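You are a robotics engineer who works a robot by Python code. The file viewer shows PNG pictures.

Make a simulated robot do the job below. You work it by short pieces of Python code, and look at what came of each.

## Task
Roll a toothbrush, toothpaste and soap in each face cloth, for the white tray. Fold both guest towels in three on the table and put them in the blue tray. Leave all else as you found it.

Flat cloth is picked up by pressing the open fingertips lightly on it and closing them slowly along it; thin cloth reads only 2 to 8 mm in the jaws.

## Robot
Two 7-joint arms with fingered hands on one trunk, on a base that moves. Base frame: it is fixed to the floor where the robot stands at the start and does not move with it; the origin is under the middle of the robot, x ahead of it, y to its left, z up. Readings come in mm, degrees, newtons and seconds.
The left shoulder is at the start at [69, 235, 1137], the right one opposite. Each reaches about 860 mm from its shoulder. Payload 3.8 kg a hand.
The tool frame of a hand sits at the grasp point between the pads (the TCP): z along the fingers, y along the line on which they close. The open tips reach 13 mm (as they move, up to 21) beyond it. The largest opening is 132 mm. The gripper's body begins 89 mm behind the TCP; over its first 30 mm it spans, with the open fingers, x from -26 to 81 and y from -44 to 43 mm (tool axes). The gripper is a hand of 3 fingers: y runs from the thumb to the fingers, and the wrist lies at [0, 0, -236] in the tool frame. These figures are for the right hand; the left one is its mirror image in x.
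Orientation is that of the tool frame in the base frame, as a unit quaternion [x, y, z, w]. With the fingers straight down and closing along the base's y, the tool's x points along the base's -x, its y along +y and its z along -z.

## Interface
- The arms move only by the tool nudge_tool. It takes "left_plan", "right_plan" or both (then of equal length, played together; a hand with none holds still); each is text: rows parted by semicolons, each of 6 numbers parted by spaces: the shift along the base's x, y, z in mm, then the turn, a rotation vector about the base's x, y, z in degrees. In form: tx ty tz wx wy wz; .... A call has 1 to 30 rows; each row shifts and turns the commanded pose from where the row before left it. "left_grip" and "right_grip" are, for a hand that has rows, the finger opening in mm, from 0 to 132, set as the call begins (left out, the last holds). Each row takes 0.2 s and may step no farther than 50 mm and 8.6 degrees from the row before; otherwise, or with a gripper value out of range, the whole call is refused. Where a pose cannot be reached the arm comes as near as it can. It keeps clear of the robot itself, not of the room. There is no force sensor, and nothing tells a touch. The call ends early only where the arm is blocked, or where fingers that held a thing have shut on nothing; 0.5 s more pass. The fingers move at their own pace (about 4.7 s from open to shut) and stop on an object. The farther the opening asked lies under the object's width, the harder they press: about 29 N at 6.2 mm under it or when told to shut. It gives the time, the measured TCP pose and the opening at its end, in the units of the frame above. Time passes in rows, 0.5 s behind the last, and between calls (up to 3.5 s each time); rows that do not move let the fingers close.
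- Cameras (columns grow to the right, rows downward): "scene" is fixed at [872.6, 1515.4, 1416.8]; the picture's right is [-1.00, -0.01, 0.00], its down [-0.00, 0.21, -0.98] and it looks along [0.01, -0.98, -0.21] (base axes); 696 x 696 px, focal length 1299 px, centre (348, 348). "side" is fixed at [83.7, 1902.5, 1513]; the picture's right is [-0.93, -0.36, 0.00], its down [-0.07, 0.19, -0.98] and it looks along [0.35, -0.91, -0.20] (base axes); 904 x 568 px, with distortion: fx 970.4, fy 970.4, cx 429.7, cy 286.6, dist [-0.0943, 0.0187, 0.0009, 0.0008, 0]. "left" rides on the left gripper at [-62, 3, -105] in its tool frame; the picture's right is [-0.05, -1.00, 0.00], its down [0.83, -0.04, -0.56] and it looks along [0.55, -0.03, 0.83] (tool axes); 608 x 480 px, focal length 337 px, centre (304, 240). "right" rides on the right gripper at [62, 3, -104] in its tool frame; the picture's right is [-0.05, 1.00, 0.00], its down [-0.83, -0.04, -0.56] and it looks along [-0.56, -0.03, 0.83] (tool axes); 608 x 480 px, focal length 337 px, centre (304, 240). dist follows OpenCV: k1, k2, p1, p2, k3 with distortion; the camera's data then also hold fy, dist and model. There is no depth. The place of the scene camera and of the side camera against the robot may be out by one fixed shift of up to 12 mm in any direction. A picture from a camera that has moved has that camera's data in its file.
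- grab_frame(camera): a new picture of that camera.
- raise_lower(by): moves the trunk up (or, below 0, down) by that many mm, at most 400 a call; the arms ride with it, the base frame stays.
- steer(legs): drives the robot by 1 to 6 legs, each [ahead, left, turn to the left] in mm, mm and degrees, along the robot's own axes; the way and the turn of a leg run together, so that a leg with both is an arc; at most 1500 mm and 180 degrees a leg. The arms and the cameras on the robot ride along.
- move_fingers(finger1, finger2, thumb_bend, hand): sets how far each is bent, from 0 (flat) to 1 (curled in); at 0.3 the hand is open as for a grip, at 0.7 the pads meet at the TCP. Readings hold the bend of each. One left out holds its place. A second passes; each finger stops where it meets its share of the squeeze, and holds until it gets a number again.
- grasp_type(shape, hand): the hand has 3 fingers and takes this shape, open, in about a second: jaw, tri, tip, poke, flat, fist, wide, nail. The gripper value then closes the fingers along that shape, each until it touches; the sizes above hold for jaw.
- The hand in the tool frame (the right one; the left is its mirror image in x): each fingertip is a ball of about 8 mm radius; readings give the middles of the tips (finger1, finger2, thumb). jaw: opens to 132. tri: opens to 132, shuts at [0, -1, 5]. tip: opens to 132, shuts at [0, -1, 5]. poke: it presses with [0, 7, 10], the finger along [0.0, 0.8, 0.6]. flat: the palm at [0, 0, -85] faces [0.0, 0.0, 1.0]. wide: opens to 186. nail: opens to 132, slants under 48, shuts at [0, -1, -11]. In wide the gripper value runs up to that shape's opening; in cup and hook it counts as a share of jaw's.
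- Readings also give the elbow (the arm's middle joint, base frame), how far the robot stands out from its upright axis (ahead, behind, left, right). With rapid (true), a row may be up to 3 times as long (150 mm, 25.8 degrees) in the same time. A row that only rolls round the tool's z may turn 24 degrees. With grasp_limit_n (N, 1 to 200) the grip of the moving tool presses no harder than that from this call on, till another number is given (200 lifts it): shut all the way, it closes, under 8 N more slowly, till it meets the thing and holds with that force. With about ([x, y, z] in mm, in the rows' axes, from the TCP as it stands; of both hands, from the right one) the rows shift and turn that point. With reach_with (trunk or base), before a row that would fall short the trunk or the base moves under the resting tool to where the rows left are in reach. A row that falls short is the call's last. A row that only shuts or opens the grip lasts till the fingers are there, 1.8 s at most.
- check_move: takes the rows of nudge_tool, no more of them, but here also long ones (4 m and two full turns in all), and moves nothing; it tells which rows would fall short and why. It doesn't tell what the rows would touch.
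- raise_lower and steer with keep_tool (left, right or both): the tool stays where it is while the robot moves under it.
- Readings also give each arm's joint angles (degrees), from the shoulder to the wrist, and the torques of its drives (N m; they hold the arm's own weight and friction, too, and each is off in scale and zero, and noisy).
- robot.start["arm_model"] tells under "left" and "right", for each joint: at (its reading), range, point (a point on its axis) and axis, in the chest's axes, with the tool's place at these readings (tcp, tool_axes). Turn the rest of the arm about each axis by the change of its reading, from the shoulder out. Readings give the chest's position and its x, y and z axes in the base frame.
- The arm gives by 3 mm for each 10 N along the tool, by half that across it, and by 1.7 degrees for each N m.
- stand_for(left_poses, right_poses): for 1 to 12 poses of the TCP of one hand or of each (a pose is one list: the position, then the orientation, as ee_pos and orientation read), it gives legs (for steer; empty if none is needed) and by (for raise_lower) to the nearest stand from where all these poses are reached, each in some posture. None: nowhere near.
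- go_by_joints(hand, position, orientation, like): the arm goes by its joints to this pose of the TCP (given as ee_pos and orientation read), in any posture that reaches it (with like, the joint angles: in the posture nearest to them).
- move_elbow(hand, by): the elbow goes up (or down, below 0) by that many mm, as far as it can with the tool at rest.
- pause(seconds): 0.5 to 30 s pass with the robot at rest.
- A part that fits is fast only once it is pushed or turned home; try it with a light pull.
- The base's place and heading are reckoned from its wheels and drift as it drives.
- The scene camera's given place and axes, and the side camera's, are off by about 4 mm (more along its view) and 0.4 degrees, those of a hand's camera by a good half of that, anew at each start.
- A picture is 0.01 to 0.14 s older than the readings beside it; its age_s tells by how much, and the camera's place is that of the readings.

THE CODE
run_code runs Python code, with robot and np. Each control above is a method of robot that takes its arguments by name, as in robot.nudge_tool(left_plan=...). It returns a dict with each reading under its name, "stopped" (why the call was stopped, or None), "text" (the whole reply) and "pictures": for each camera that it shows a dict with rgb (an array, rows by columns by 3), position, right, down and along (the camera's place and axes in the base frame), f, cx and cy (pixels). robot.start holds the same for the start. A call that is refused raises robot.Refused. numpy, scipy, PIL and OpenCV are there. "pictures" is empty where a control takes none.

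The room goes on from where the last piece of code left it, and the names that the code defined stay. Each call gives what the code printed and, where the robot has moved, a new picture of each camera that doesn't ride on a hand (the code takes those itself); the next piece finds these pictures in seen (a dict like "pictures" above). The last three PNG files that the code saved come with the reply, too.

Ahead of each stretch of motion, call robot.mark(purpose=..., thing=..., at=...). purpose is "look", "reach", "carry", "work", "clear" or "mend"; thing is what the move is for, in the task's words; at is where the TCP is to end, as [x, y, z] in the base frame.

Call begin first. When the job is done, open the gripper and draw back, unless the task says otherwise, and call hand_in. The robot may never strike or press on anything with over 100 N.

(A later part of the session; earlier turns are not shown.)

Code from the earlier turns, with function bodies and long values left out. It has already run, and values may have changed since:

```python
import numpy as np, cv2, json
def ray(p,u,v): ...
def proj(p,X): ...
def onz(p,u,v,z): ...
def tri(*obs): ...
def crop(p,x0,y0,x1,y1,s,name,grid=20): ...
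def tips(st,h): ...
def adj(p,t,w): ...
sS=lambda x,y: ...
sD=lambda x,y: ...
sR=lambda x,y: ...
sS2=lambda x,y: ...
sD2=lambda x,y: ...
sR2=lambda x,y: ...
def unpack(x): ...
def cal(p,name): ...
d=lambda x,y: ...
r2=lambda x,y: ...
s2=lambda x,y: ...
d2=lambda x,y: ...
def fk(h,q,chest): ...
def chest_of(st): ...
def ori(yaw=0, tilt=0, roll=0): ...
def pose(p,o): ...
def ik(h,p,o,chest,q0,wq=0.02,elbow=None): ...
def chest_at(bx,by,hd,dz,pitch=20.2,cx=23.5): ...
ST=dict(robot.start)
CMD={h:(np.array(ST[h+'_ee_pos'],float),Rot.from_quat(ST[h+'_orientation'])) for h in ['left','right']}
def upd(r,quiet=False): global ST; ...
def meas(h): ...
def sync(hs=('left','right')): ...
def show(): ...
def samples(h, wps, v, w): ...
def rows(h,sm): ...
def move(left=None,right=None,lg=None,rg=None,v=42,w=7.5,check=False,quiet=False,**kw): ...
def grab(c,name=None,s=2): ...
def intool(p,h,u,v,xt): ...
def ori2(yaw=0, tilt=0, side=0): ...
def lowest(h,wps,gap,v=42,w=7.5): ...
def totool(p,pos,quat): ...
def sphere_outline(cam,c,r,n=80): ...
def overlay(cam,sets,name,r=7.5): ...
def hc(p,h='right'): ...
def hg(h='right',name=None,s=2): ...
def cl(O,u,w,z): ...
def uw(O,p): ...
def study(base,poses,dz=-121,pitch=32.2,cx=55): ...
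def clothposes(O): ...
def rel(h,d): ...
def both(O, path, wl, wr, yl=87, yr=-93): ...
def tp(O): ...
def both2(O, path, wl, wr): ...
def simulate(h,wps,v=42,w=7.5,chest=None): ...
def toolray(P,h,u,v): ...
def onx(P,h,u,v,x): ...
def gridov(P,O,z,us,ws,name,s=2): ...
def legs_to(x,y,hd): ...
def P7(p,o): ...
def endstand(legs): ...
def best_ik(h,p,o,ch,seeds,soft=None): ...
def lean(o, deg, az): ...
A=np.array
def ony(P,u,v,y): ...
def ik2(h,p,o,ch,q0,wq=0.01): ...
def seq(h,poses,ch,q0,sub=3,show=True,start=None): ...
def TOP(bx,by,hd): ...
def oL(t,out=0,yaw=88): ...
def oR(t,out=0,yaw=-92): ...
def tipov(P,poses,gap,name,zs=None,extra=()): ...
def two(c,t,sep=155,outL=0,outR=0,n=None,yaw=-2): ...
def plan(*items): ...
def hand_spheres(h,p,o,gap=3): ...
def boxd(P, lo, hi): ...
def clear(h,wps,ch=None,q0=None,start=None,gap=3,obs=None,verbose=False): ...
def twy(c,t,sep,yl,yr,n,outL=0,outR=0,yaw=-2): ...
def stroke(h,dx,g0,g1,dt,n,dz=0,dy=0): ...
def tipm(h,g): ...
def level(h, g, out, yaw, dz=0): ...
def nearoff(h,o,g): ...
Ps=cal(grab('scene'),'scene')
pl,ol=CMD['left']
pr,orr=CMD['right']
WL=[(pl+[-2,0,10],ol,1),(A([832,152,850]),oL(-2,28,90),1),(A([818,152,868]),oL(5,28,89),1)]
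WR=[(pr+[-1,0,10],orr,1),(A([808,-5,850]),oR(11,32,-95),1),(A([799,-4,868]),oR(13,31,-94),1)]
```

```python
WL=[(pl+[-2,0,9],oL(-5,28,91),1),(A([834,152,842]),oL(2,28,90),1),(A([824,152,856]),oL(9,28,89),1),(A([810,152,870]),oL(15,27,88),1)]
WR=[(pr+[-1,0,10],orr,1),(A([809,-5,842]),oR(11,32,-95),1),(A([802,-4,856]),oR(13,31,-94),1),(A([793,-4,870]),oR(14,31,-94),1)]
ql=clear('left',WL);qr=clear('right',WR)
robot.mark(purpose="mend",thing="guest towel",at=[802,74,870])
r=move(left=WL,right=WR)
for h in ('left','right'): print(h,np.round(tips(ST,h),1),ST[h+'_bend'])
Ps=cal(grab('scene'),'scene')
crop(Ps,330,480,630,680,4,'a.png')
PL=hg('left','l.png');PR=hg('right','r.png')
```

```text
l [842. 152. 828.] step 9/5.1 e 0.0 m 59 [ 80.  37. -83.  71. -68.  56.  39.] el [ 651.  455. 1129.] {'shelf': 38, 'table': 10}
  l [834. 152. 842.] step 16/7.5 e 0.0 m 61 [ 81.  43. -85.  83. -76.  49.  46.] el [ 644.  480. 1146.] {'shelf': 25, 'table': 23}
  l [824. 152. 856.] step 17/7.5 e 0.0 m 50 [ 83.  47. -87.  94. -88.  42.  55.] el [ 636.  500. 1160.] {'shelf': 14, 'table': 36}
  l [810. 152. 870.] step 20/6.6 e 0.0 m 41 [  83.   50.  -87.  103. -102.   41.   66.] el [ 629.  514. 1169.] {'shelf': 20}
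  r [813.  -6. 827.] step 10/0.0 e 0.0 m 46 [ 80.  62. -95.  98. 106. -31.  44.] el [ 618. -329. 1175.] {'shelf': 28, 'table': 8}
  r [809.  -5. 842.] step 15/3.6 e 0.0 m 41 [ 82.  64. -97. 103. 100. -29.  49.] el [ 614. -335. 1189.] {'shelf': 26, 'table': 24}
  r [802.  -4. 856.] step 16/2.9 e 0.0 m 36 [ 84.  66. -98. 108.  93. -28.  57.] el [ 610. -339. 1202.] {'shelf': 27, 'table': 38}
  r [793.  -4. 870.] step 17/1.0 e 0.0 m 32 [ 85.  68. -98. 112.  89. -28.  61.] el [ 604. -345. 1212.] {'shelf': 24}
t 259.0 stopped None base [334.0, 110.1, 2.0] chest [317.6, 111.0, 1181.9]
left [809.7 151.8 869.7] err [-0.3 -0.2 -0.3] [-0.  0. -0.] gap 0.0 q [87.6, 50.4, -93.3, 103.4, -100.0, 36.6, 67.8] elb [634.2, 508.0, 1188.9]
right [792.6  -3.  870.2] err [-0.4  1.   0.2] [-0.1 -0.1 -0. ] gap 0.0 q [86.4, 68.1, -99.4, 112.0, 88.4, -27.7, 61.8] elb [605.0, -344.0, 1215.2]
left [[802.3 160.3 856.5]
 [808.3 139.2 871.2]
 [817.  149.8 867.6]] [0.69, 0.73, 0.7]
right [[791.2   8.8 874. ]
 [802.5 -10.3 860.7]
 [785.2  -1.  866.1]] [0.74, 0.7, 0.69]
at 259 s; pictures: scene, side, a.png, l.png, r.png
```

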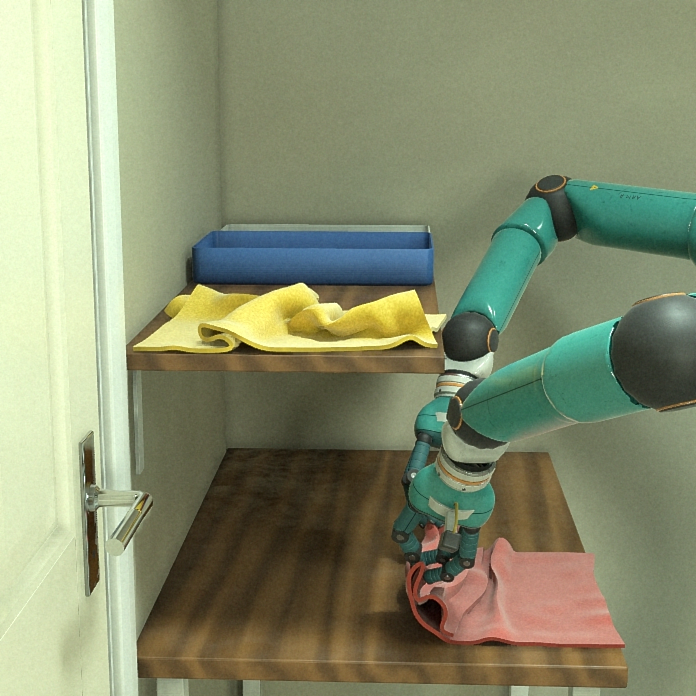

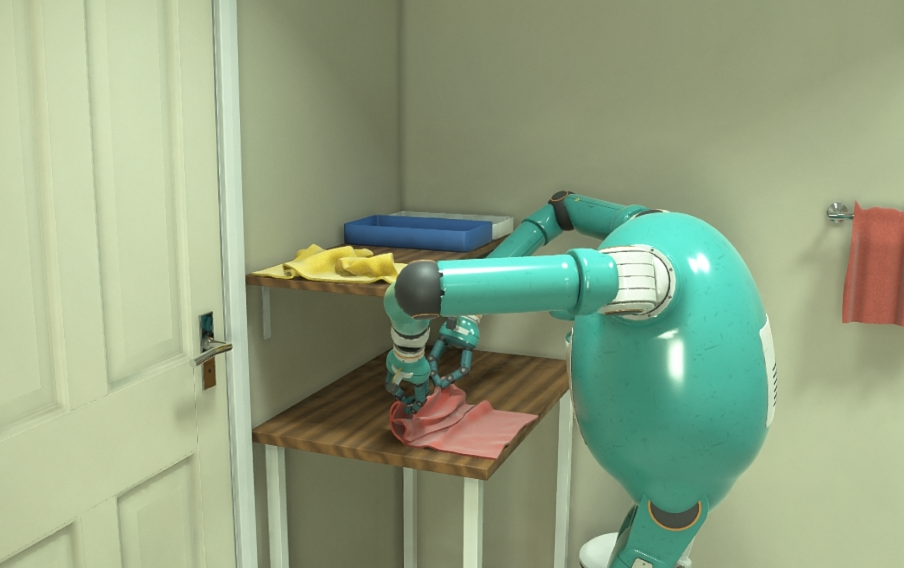

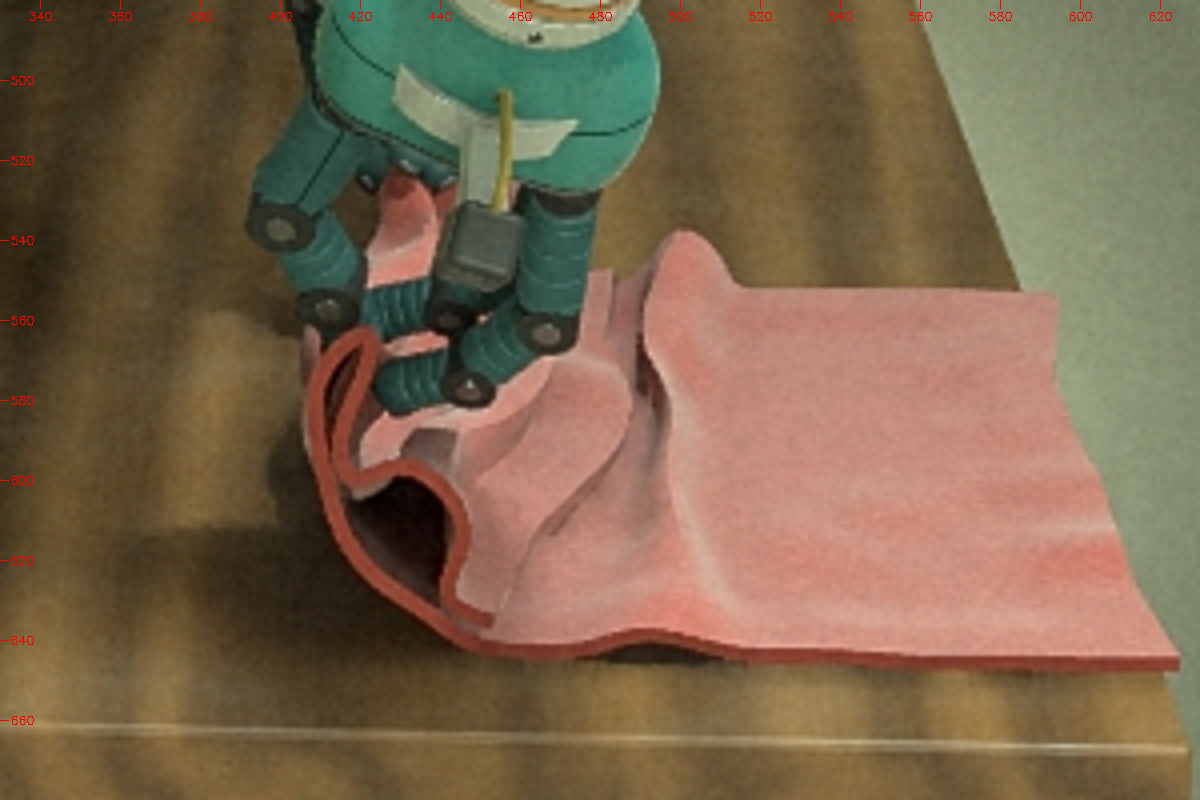

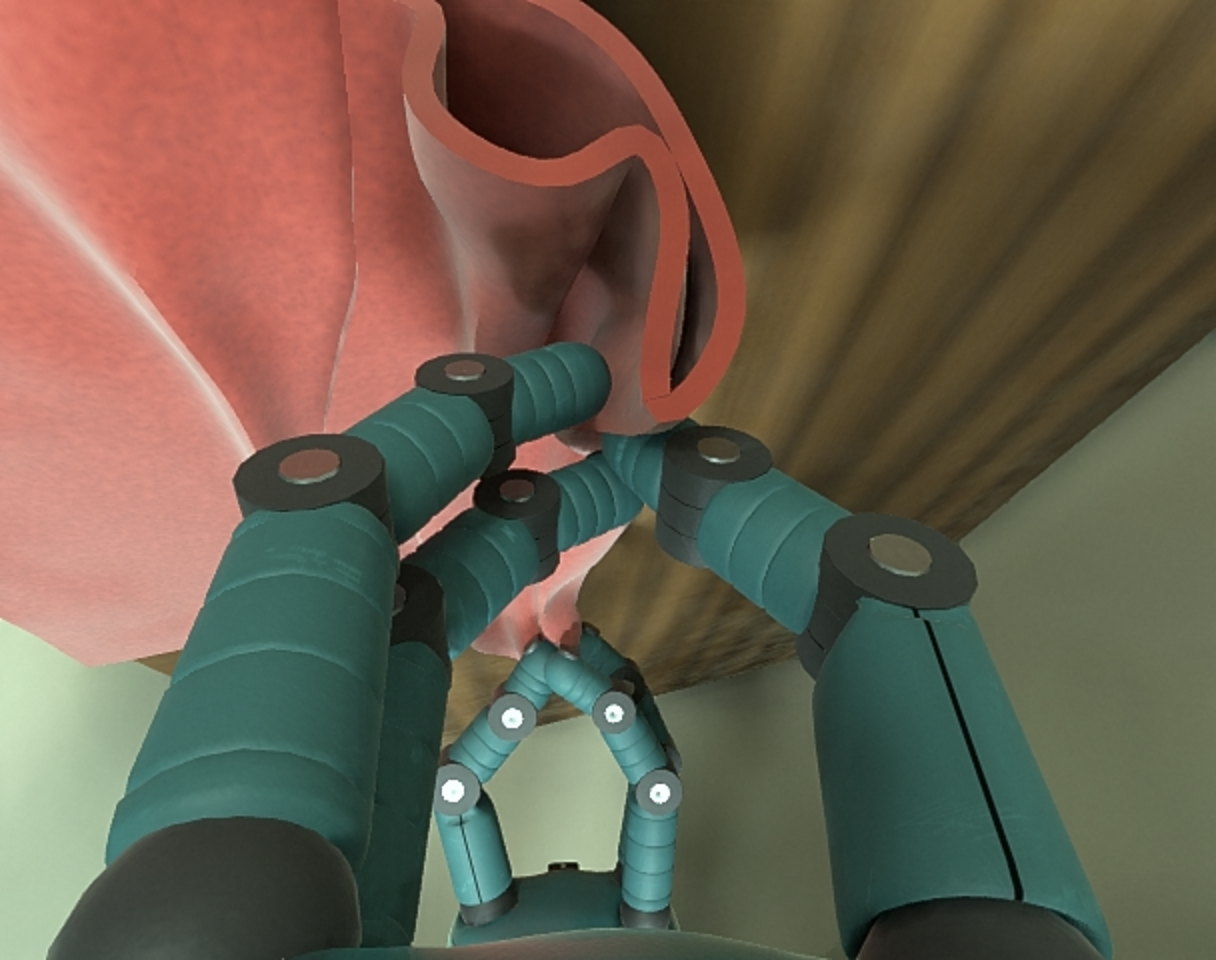

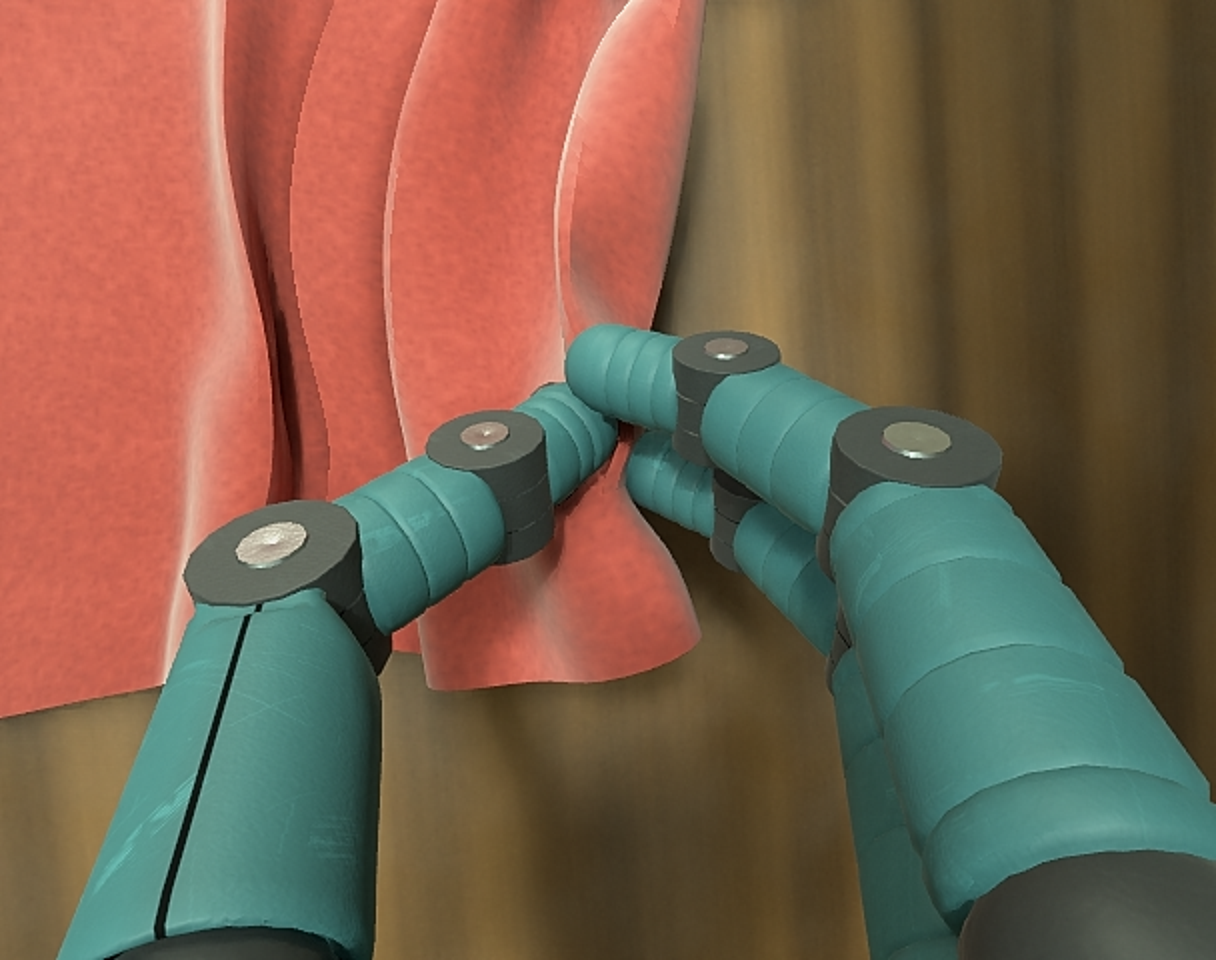

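```python
WL=[(A([790,153,900]),oL(19,26,88),1),(A([768,154,930]),oL(18,25,88),1),(A([748,154,957]),oL(15,24,88),1),(A([735,154,978]),oL(14,23,88),1)]
WR=[(A([778,-4,900]),oR(17,29,-93),1),(A([760,-4,930]),oR(16,27,-92),1),(A([742,-4,957]),oR(14,25,-92),1),(A([730,-4,978]),oR(13,24,-92),1)]
ql=clear('left',WL);qr=clear('right',WR)
```

```text
l [790. 153. 900.] step 36/4.1 e 0.0 m 31 [  89.   54.  -91.  113. -111.   40.   79.] el [ 625.  523. 1203.] {'shelf': 40}
  l [768. 154. 930.] step 37/1.4 e 0.0 m 25 [  92.   57.  -90.  119. -108.   44.   82.] el [ 620.  529. 1225.] {}
  l [748. 154. 957.] step 34/3.2 e 0.0 m 22 [  96.   58.  -88.  122. -101.   48.   82.] el [ 616.  530. 1245.] {}
  l [735. 154. 978.] step 25/1.4 e 0.0 m 20 [ 99.  59. -87. 124. -98.  51.  83.] el [ 613.  530. 1260.] {}
  r [778.  -4. 900.] step 34/4.2 e 0.0 m 24 [ 89.  72. -98. 120.  78. -32.  72.] el [ 593. -354. 1232.] {'shelf': 33}
  r [760.  -4. 930.] step 35/2.2 e 0.0 m 19 [ 93.  74. -97. 125.  80. -37.  75.] el [ 585. -358. 1252.] {}
  r [742.  -4. 957.] step 32/2.8 e 0.0 m 16 [ 97.  76. -96. 128.  85. -42.  76.] el [ 578. -359. 1270.] {}
  r [730.  -4. 978.] step 24/1.4 e 0.0 m 14 [100.  77. -95. 130.  89. -45.  76.] el [ 572. -361. 1283.] {'shelf': 44}
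at 259 s; pictures: none, as the robot has not moved
```

```python
robot.mark(purpose="mend",thing="guest towel",at=[732,75,978])
r=move(left=WL,right=WR)
for h in ('left','right'): print(h,np.round(tips(ST,h),1),ST[h+'_bend'])
Ps=cal(grab('scene'),'scene')
crop(Ps,380,400,660,680,4,'a.png')
PL=hg('left','l.png');PR=hg('right','r.png')
```

```text
t 261.1 stopped None base [334.0, 110.1, 2.0] chest [318.5, 111.1, 1181.3]
left [734.7 154.2 977.5] err [-0.3  0.2 -0.5] [-0.1 -0.1 -0.2] gap 0.0 q [100.4, 59.4, -89.1, 124.0, -97.2, 49.2, 83.0] elb [613.0, 529.0, 1266.0]
right [730.7  -3.  979.1] err [0.7 1.  1.1] [ 0.1 -0.1  0. ] gap 0.0 q [102.9, 77.4, -97.2, 130.6, 88.9, -43.9, 76.3] elb [573.1, -358.0, 1287.9]
left [[726.9 163.5 965.1]
 [733.5 141.6 978.2]
 [740.6 151.7 975.1]] [0.69, 0.73, 0.7]
right [[729.2   9.2 981.5]
 [740.6 -11.4 970.5]
 [723.3  -1.6 974.8]] [0.74, 0.7, 0.69]
at 262 s; pictures: scene, side, a.png, l.png, r.png
```

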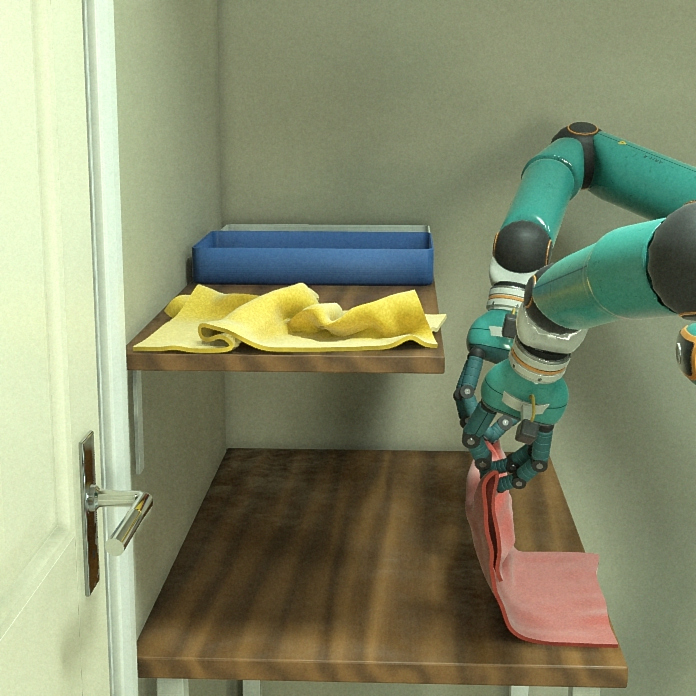

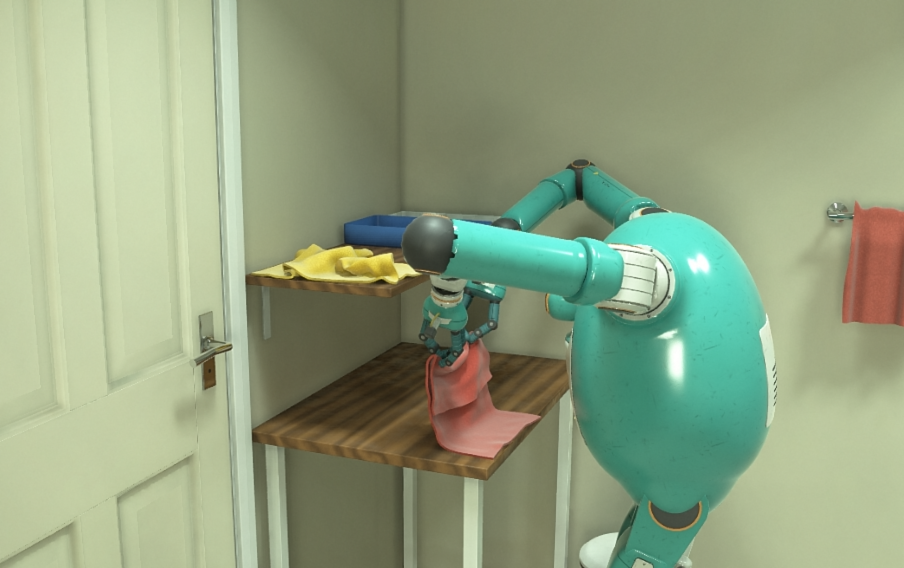

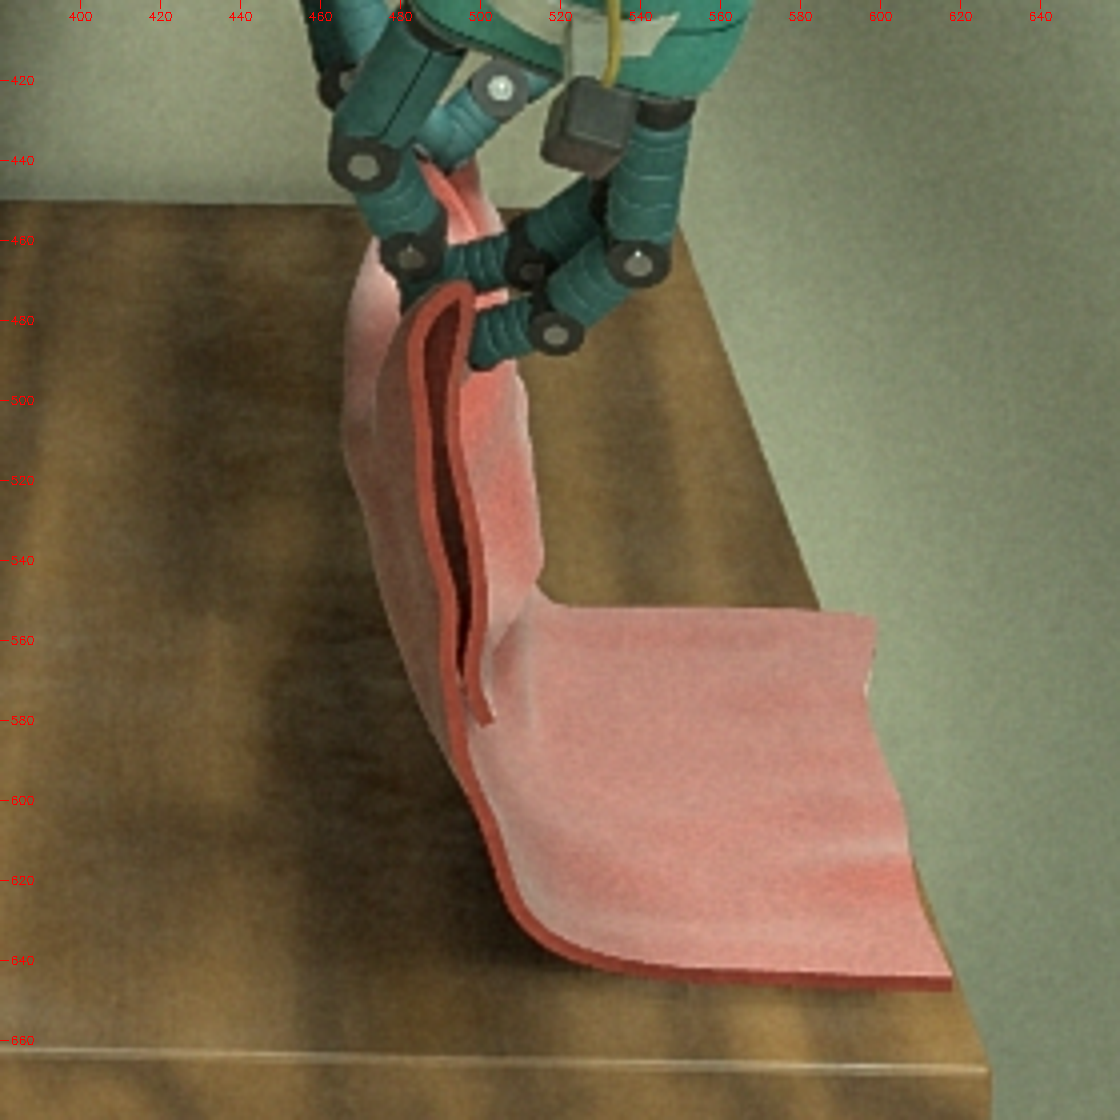

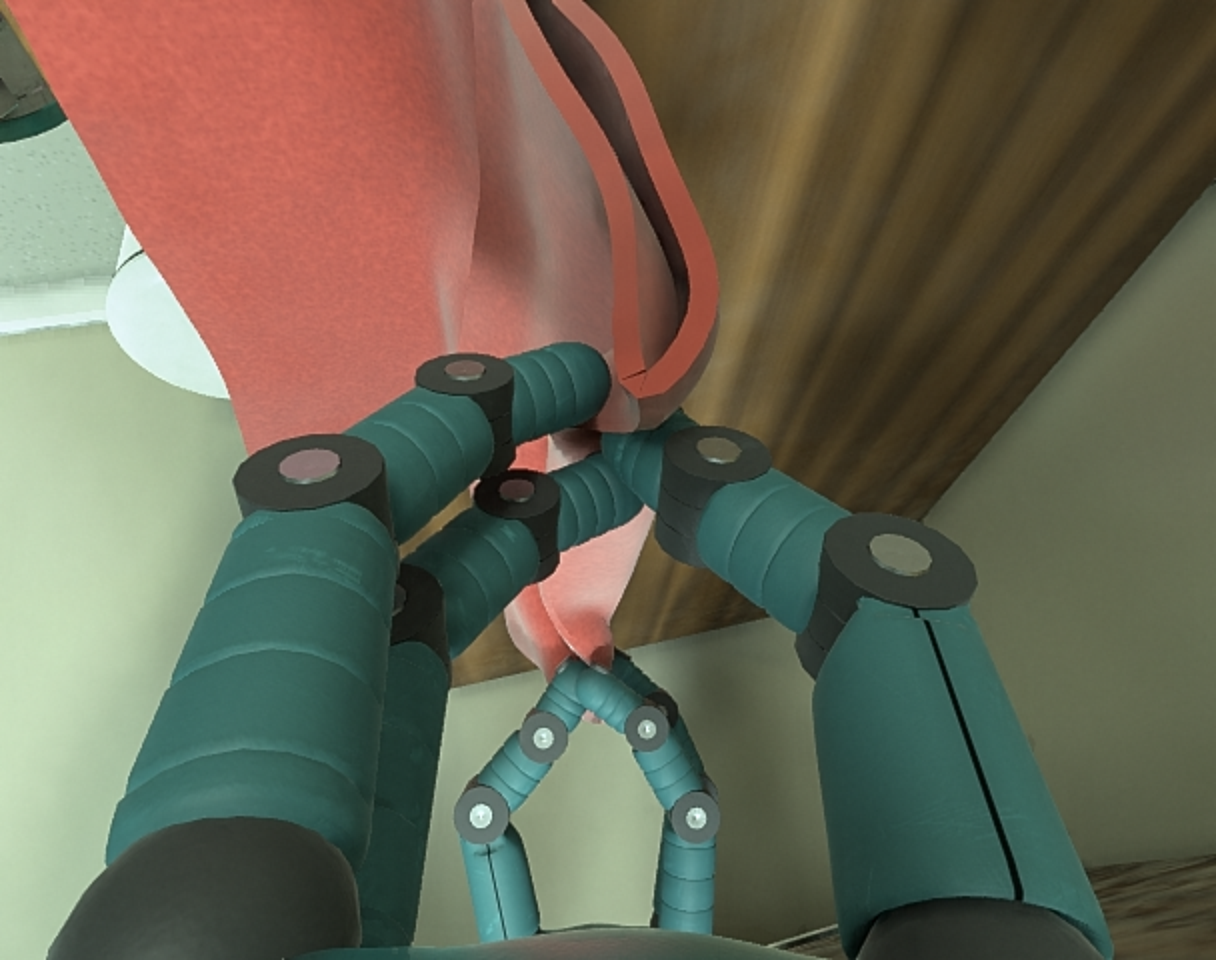

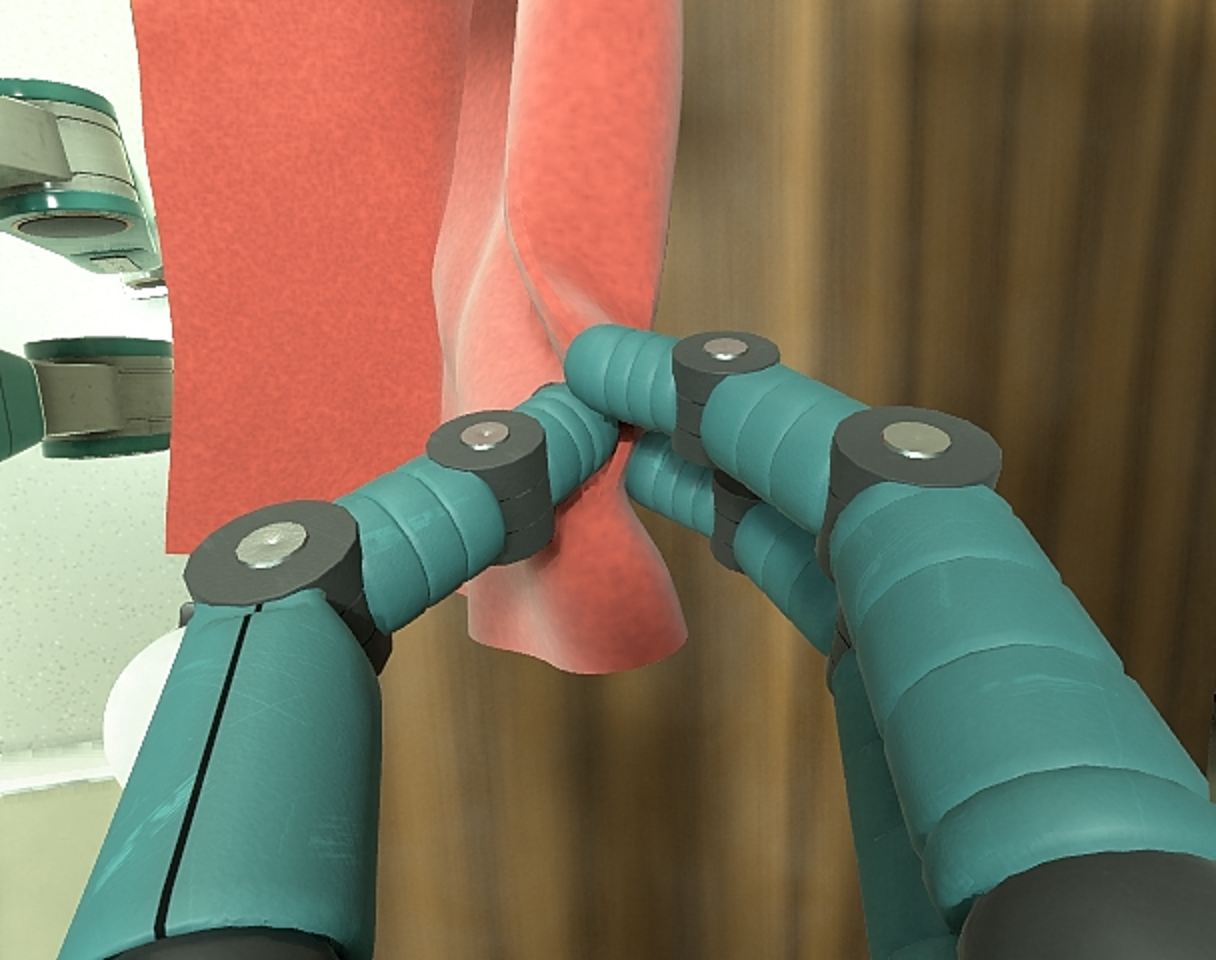

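```python
WL=[(A([765,154,966]),oL(21,23,88),1),(A([797,153,945]),oL(27,23,88),1),(A([828,152,917]),oL(31,24,88),1),(A([855,151,884]),oL(31,25,88),1),(A([876,150,850]),oL(27,26,88),1)]
WR=[(A([762,-4,966]),oR(20,24,-92),1),(A([796,-5,945]),oR(27,24,-92),1),(A([829,-6,917]),oR(31,25,-92),1),(A([857,-7,884]),oR(31,26,-92),1),(A([879,-8,850]),oR(29,28,-92),1)]
ql=clear('left',WL+[(A([888,150,830]),oL(20,26,88),1)]);qr=clear('right',WR+[(A([895,-8,830]),oR(27,30,-92),1)])
```

```text
l [765. 154. 966.] step 32/7.0 e 0.0 m 21 [  98.   58.  -90.  123. -109.   48.   86.] el [ 618.  527. 1253.] {'shelf': 41}
  l [797. 153. 945.] step 38/6.0 e 0.0 m 25 [  94.   56.  -91.  119. -120.   46.   89.] el [ 624.  523. 1230.] {'shelf': 45}
  l [828. 152. 917.] step 42/4.2 e 0.0 m 30 [  89.   53.  -91.  114. -129.   42.   88.] el [ 629.  519. 1202.] {'shelf': 42}
  l [855. 151. 884.] step 43/1.0 e 0.0 m 35 [  87.   50.  -93.  105. -129.   36.   84.] el [ 635.  508. 1182.] {'shelf': 32}
  l [876. 150. 850.] step 40/4.1 e 0.0 m 48 [  86.   46.  -95.   95. -116.   30.   73.] el [ 644.  489. 1169.] {'shelf': 39, 'table': 28}
  l [888. 150. 830.] step 23/7.0 e 0.0 m 55 [ 83.  42. -92.  84. -97.  34.  54.] el [ 649.  473. 1149.] {'shelf': 40, 'table': 8}
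  r [762.  -4. 966.] step 34/7.0 e 0.0 m 15 [100.  76. -98. 129.  76. -41.  81.] el [ 581. -355. 1277.] {'shelf': 37}
  r [796.  -5. 945.] step 40/7.0 e 0.0 m 18 [ 95.  73. -97. 126.  62. -39.  86.] el [ 591. -352. 1255.] {'shelf': 38}
  r [829.  -6. 917.] step 43/4.1 e 0.0 m 24 [ 89.  70. -96. 120.  53. -35.  87.] el [ 602. -347. 1229.] {'shelf': 32}
  r [857.  -7. 884.] step 43/1.0 e 0.0 m 33 [ 86.  66. -98. 111.  53. -29.  84.] el [ 615. -335. 1209.] {'shelf': 22}
  r [879.  -8. 850.] step 41/2.9 e 0.0 m 43 [  86.   61. -103.  101.   62.  -21.   75.] el [ 629. -317. 1198.] {'shelf': 22, 'table': 33}
  r [895.  -8. 830.] step 26/2.9 e 0.0 m 43 [  85.   58. -104.   93.   81.  -17.   57.] el [ 637. -305. 1185.] {'shelf': 14, 'table': 13}
at 262 s; pictures: none, as the robot has not moved
```

```python
robot.mark(purpose="work",thing="guest towel",at=[878,71,850])
r=move(left=WL,right=WR)
Ps=cal(grab('scene'),'scene')
crop(Ps,320,480,640,680,4,'a.png')
PL=hg('left','l.png');PR=hg('right','r.png')
```

```text
t 263.7 stopped None base [333.9, 110.1, 2.0] chest [317.0, 111.2, 1182.0]
left [875.2 150.3 850. ] err [-0.8  0.3  0. ] [ 0.1  0.1 -0. ] gap 0.0 q [87.7, 45.3, -98.1, 94.3, -116.1, 28.2, 74.6] elb [646.2, 483.7, 1176.9]
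right [878.9  -7.  851. ] err [-0.1  1.   1. ] [ 0.  -0.   0.1] gap 0.0 q [87.1, 60.8, -104.0, 101.1, 62.3, -20.1, 75.9] elb [630.2, -314.0, 1202.1]
at 264 s; pictures: scene, side, a.png, l.png, r.png
```

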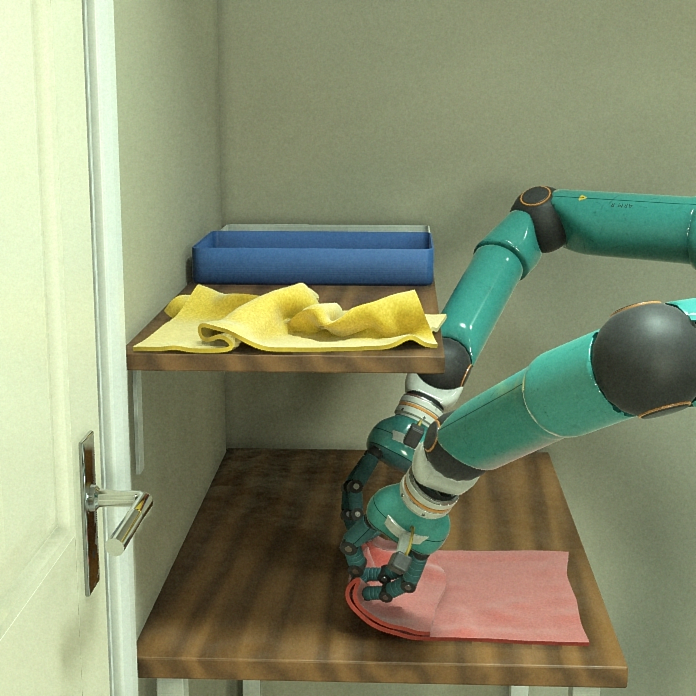

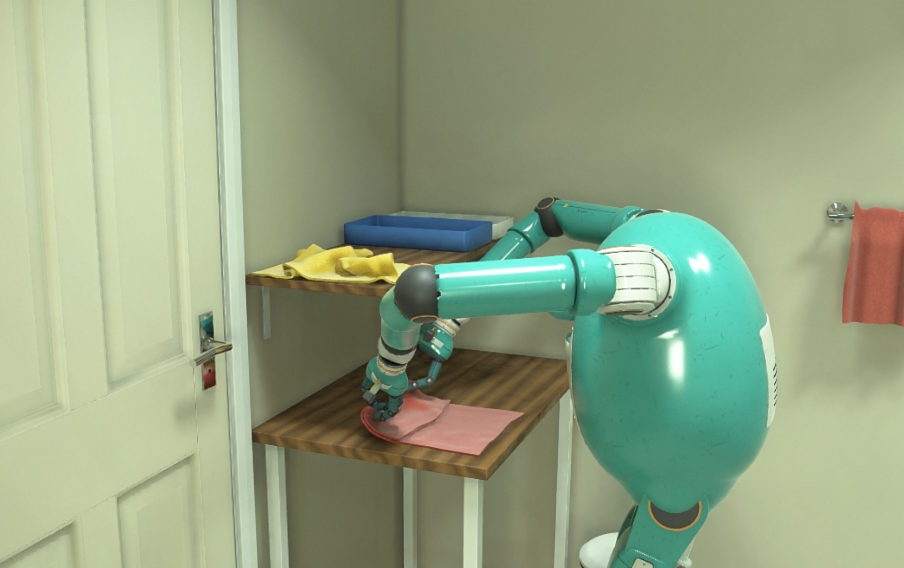

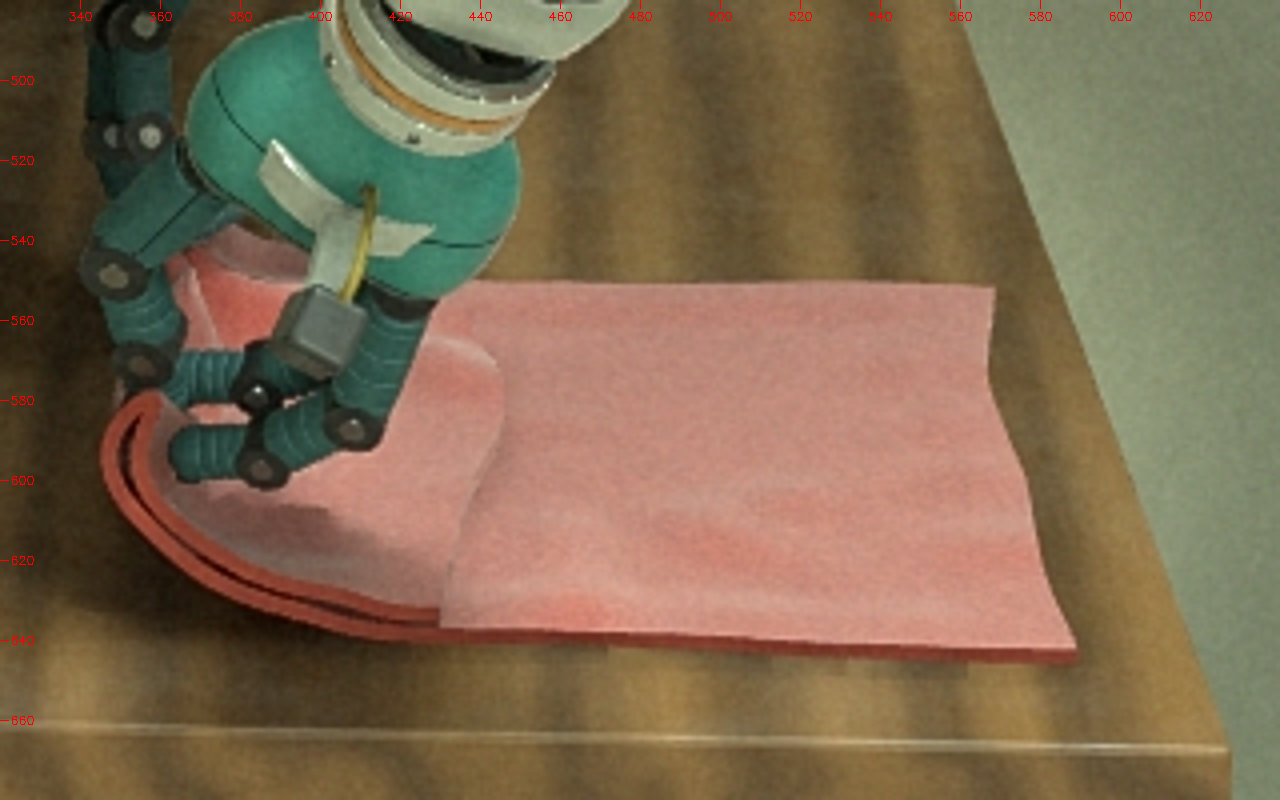

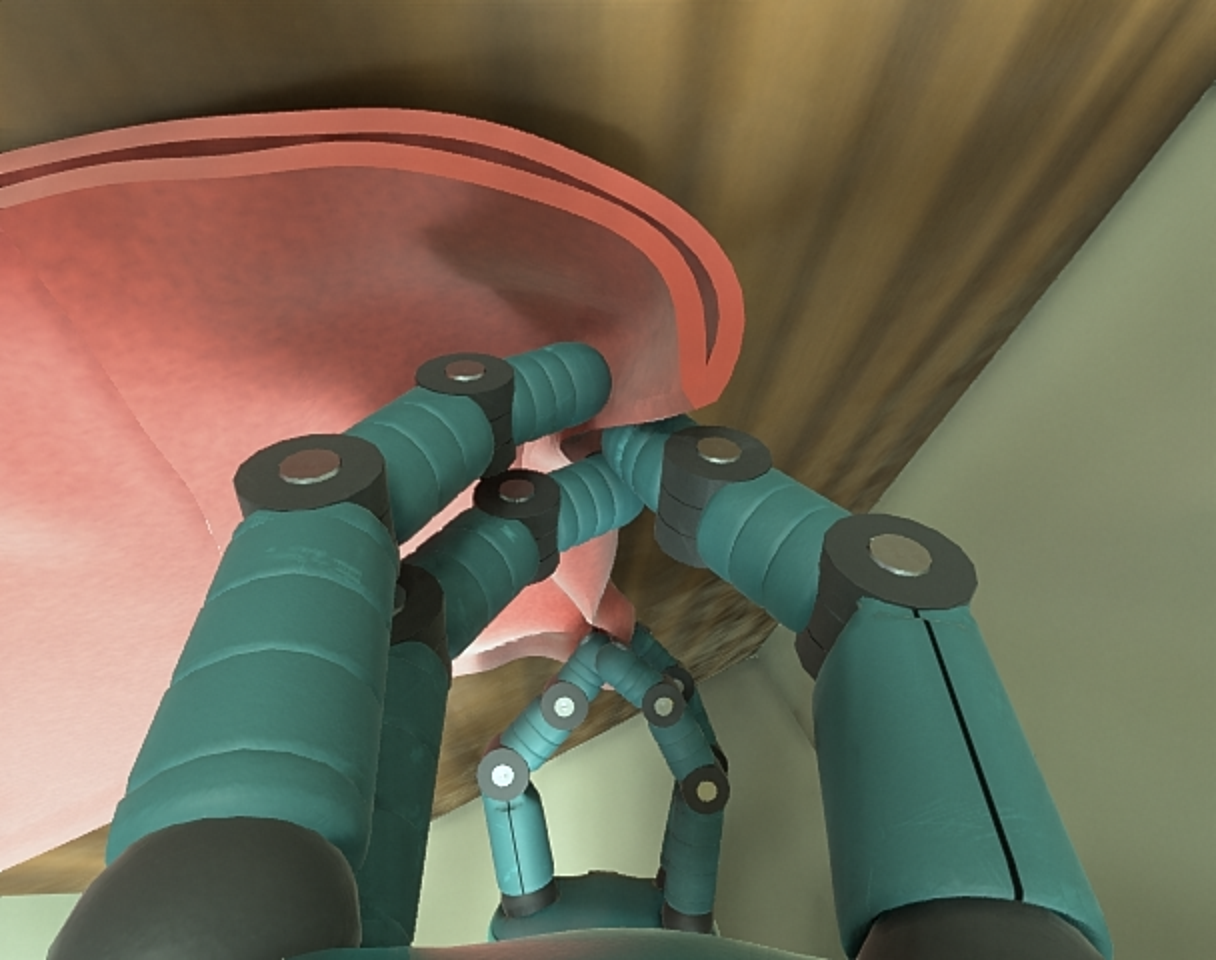

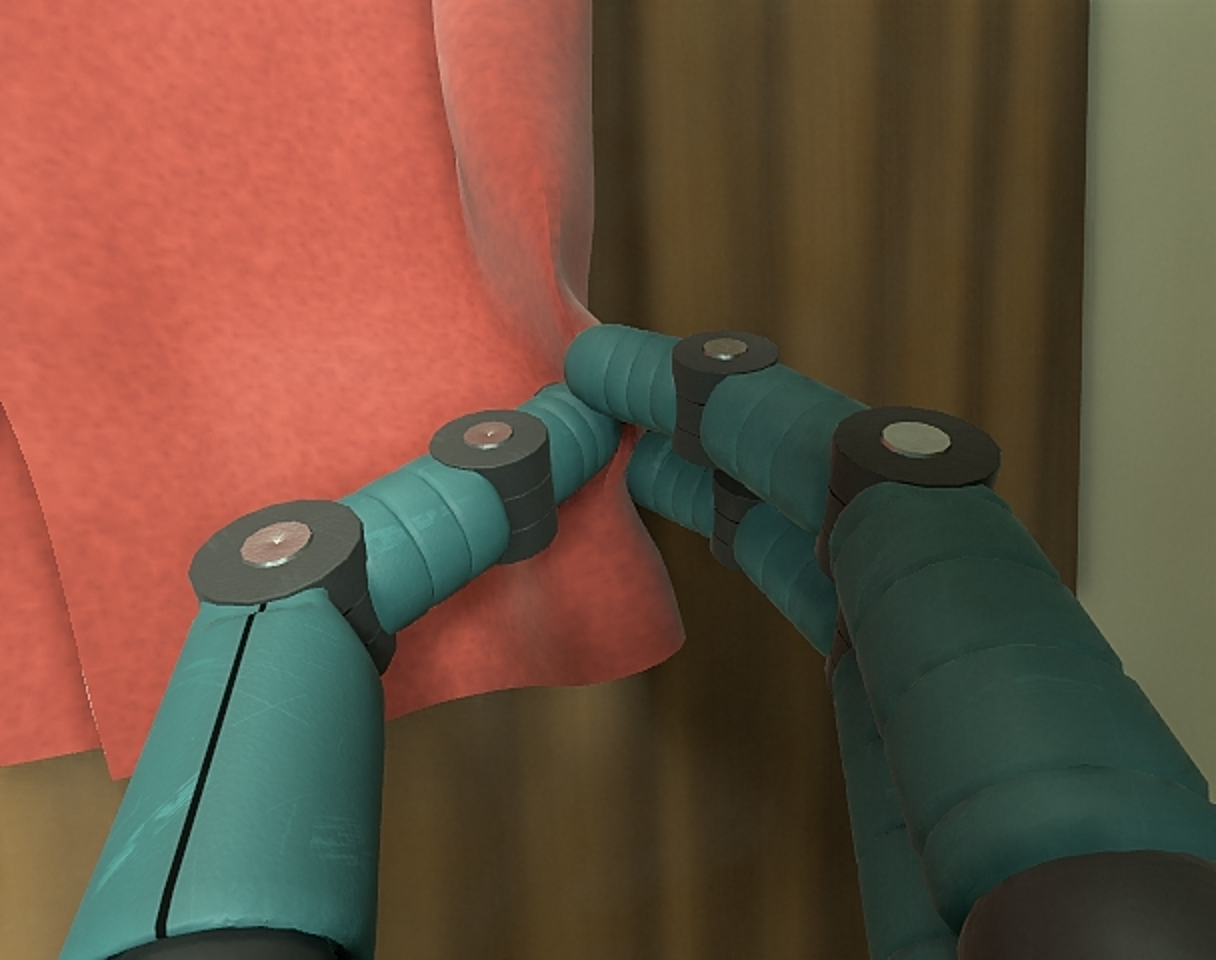

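```python
print('near edge',[np.round(onz(Ps,*uv,805)) for uv in [(568.5,552),(567,574),(575,597),(580,623),(589,641.5)]])
W1L=[(A([884,150,841]),oL(24,26,88),1)];W1R=[(A([885,-8,842]),oR(28,29,-92),1)]
ql=clear('left',W1L);qr=clear('right',W1R)
W2L=[(A([886,150,843]),oL(24,26,88),1),(A([887,150,848]),oL(24,26,88),1),(A([885,151,862]),oL(29,25,88),1),(A([862,155,878]),oL(30,22,88),1),(A([775,168,885]),oL(18,12,88),2),(A([690,178,872]),oL(4,2,88),2),(A([660,180,858]),oL(0,0,88),1)]
W2R=[(A([886,-8,844]),oR(28,29,-92),1),(A([886,-8,849]),oR(29,29,-92),1),(A([882,-9,862]),oR(32,28,-92),1),(A([860,-11,878]),oR(32,24,-92),1),(A([772,-16,885]),oR(19,13,-92),2),(A([685,-20,872]),oR(5,3,-92),2),(A([652,-21,858]),oR(0,0,-92),1)]
clear('left',W2L,q0=ql,start=W1L[-1][:2],gap=36);clear('right',W2R,q0=qr,start=W1R[-1][:2],gap=36)
```

```text
near edge [array([617., -53., 805.]), array([630.,  21., 805.]), array([631.,  92., 805.]), array([637., 165., 805.]), array([635., 214., 805.])]
  l [884. 150. 841.] step 12/3.0 e 0.0 m 49 [  88.   43.  -98.   89. -105.   28.   65.] el [ 649.  475. 1174.] {'shelf': 38, 'table': 19}
  r [885.  -8. 842.] step 10/1.4 e 0.0 m 40 [  88.   59. -107.   98.   69.  -16.   70.] el [ 635. -307. 1203.] {'shelf': 18, 'table': 25}
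  l [886. 150. 843.] step 3/0.0 e 0.0 m 49 [  88.   43.  -98.   89. -104.   28.   64.] el [ 649.  474. 1175.] {'shelf': 36, 'table': 14}
  l [887. 150. 848.] step 5/0.0 e 0.0 m 49 [  88.   44.  -98.   89. -103.   28.   64.] el [ 649.  475. 1178.] {'shelf': 33, 'table': 19}
  l [885. 151. 862.] step 14/5.1 e 0.0 m 45 [  86.   46.  -94.   95. -119.   31.   74.] el [ 643.  488. 1173.] {'shelf': 28, 'table': 32}
  l [862. 155. 878.] step 28/3.1 e 0.0 m 38 [  87.   48.  -93.  103. -126.   39.   83.] el [ 639.  499. 1181.] {'shelf': 26}
  l [775. 168. 885.] step 44/7.9 e 0.0 m 30 [  93.   49.  -94.  114. -114.   55.   89.] el [ 642.  491. 1215.] {'shelf': 37}
  l [690. 178. 872.] step 43/8.7 e 0.0 m 26 [ 96.  44. -96. 118. -99.  66.  92.] el [ 654.  463. 1222.] {}
  l [660. 180. 858.] step 33/4.5 e 0.0 m 25 [ 95.  42. -97. 119. -97.  67.  94.] el [ 657.  455. 1212.] {'table': 44}
  r [886.  -8. 844.] step 2/0.0 e 0.0 m 40 [  89.   59. -107.   98.   70.  -16.   70.] el [ 635. -306. 1205.] {'shelf': 16, 'table': 19}
  r [886.  -8. 849.] step 5/1.0 e 0.0 m 41 [  88.   60. -106.   99.   66.  -17.   72.] el [ 632. -311. 1203.] {'shelf': 19, 'table': 24}
  r [882.  -9. 862.] step 14/3.2 e 0.0 m 41 [  84.   63. -100.  103.   55.  -22.   79.] el [ 622. -324. 1196.] {'shelf': 23, 'table': 36}
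  r [860. -11. 878.] step 27/4.0 e 0.0 m 33 [ 85.  65. -97. 111.  50. -32.  86.] el [ 615. -333. 1204.] {'shelf': 27}
  r [772. -16. 885.] step 44/8.4 e 0.0 m 21 [  93.   65. -100.  123.   63.  -50.   91.] el [ 620. -324. 1235.] {'shelf': 36}
  r [685. -20. 872.] step 44/8.5 e 0.0 m 16 [  96.   60. -102.  128.   76.  -61.   95.] el [ 637. -297. 1242.] {}
  r [652. -21. 858.] step 36/5.7 e 0.0 m 15 [  95.   57. -103.  129.   79.  -63.   97.] el [ 646. -285. 1235.] {'table': 44}
at 264 s; pictures: none, as the robot has not moved
```

```python
robot.mark(purpose="work",thing="guest towel",at=[884,71,841])
r=move(left=W1L,right=W1R,quiet=True)
W2L=W2L[:5]+[(A([700,179,870]),oL(5,3,88),2),(A([668,182,845]),oL(0,0,89),1)]
W2R=W2R[:5]+[(A([692,-20,870]),oR(6,3,-92),2),(A([655,-21,845]),oR(0,0,-94),1)]
robot.mark(purpose="reach",thing="guest towel",at=[661,80,845])
r=move(left=W2L,right=W2R,lg=38,rg=38,grasp_limit_n=200)
Ps=cal(grab('scene'),'scene')
crop(Ps,300,480,640,680,4,'a.png')
PL=hg('left');PR=hg('right')
tipov(PL,{'left':(A([668,182,817]),CMD['left'][1])},38,'l.png');tipov(PR,{'right':(A([655,-21,817]),CMD['right'][1])},38,'r.png')
```

```text
t 266.8 stopped None base [334.0, 110.1, 2.0] chest [318.5, 111.1, 1181.2]
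left [667.5 181.5 844.7] err [-0.5 -0.5 -0.3] [ 0.2 -0.   0.2] gap 36.6 q [98.3, 40.6, -101.9, 117.1, -96.8, 62.6, 94.3] elb [661.8, 443.9, 1221.9]
right [655.4 -19.9 846.4] err [0.4 1.1 1.4] [-0.2 -0.2  0.1] gap 38.2 q [94.5, 56.0, -103.5, 128.3, 77.3, -62.6, 99.4] elb [650.0, -281.9, 1225.9]
at 267 s; pictures: scene, side, a.png, l.png, r.png
```

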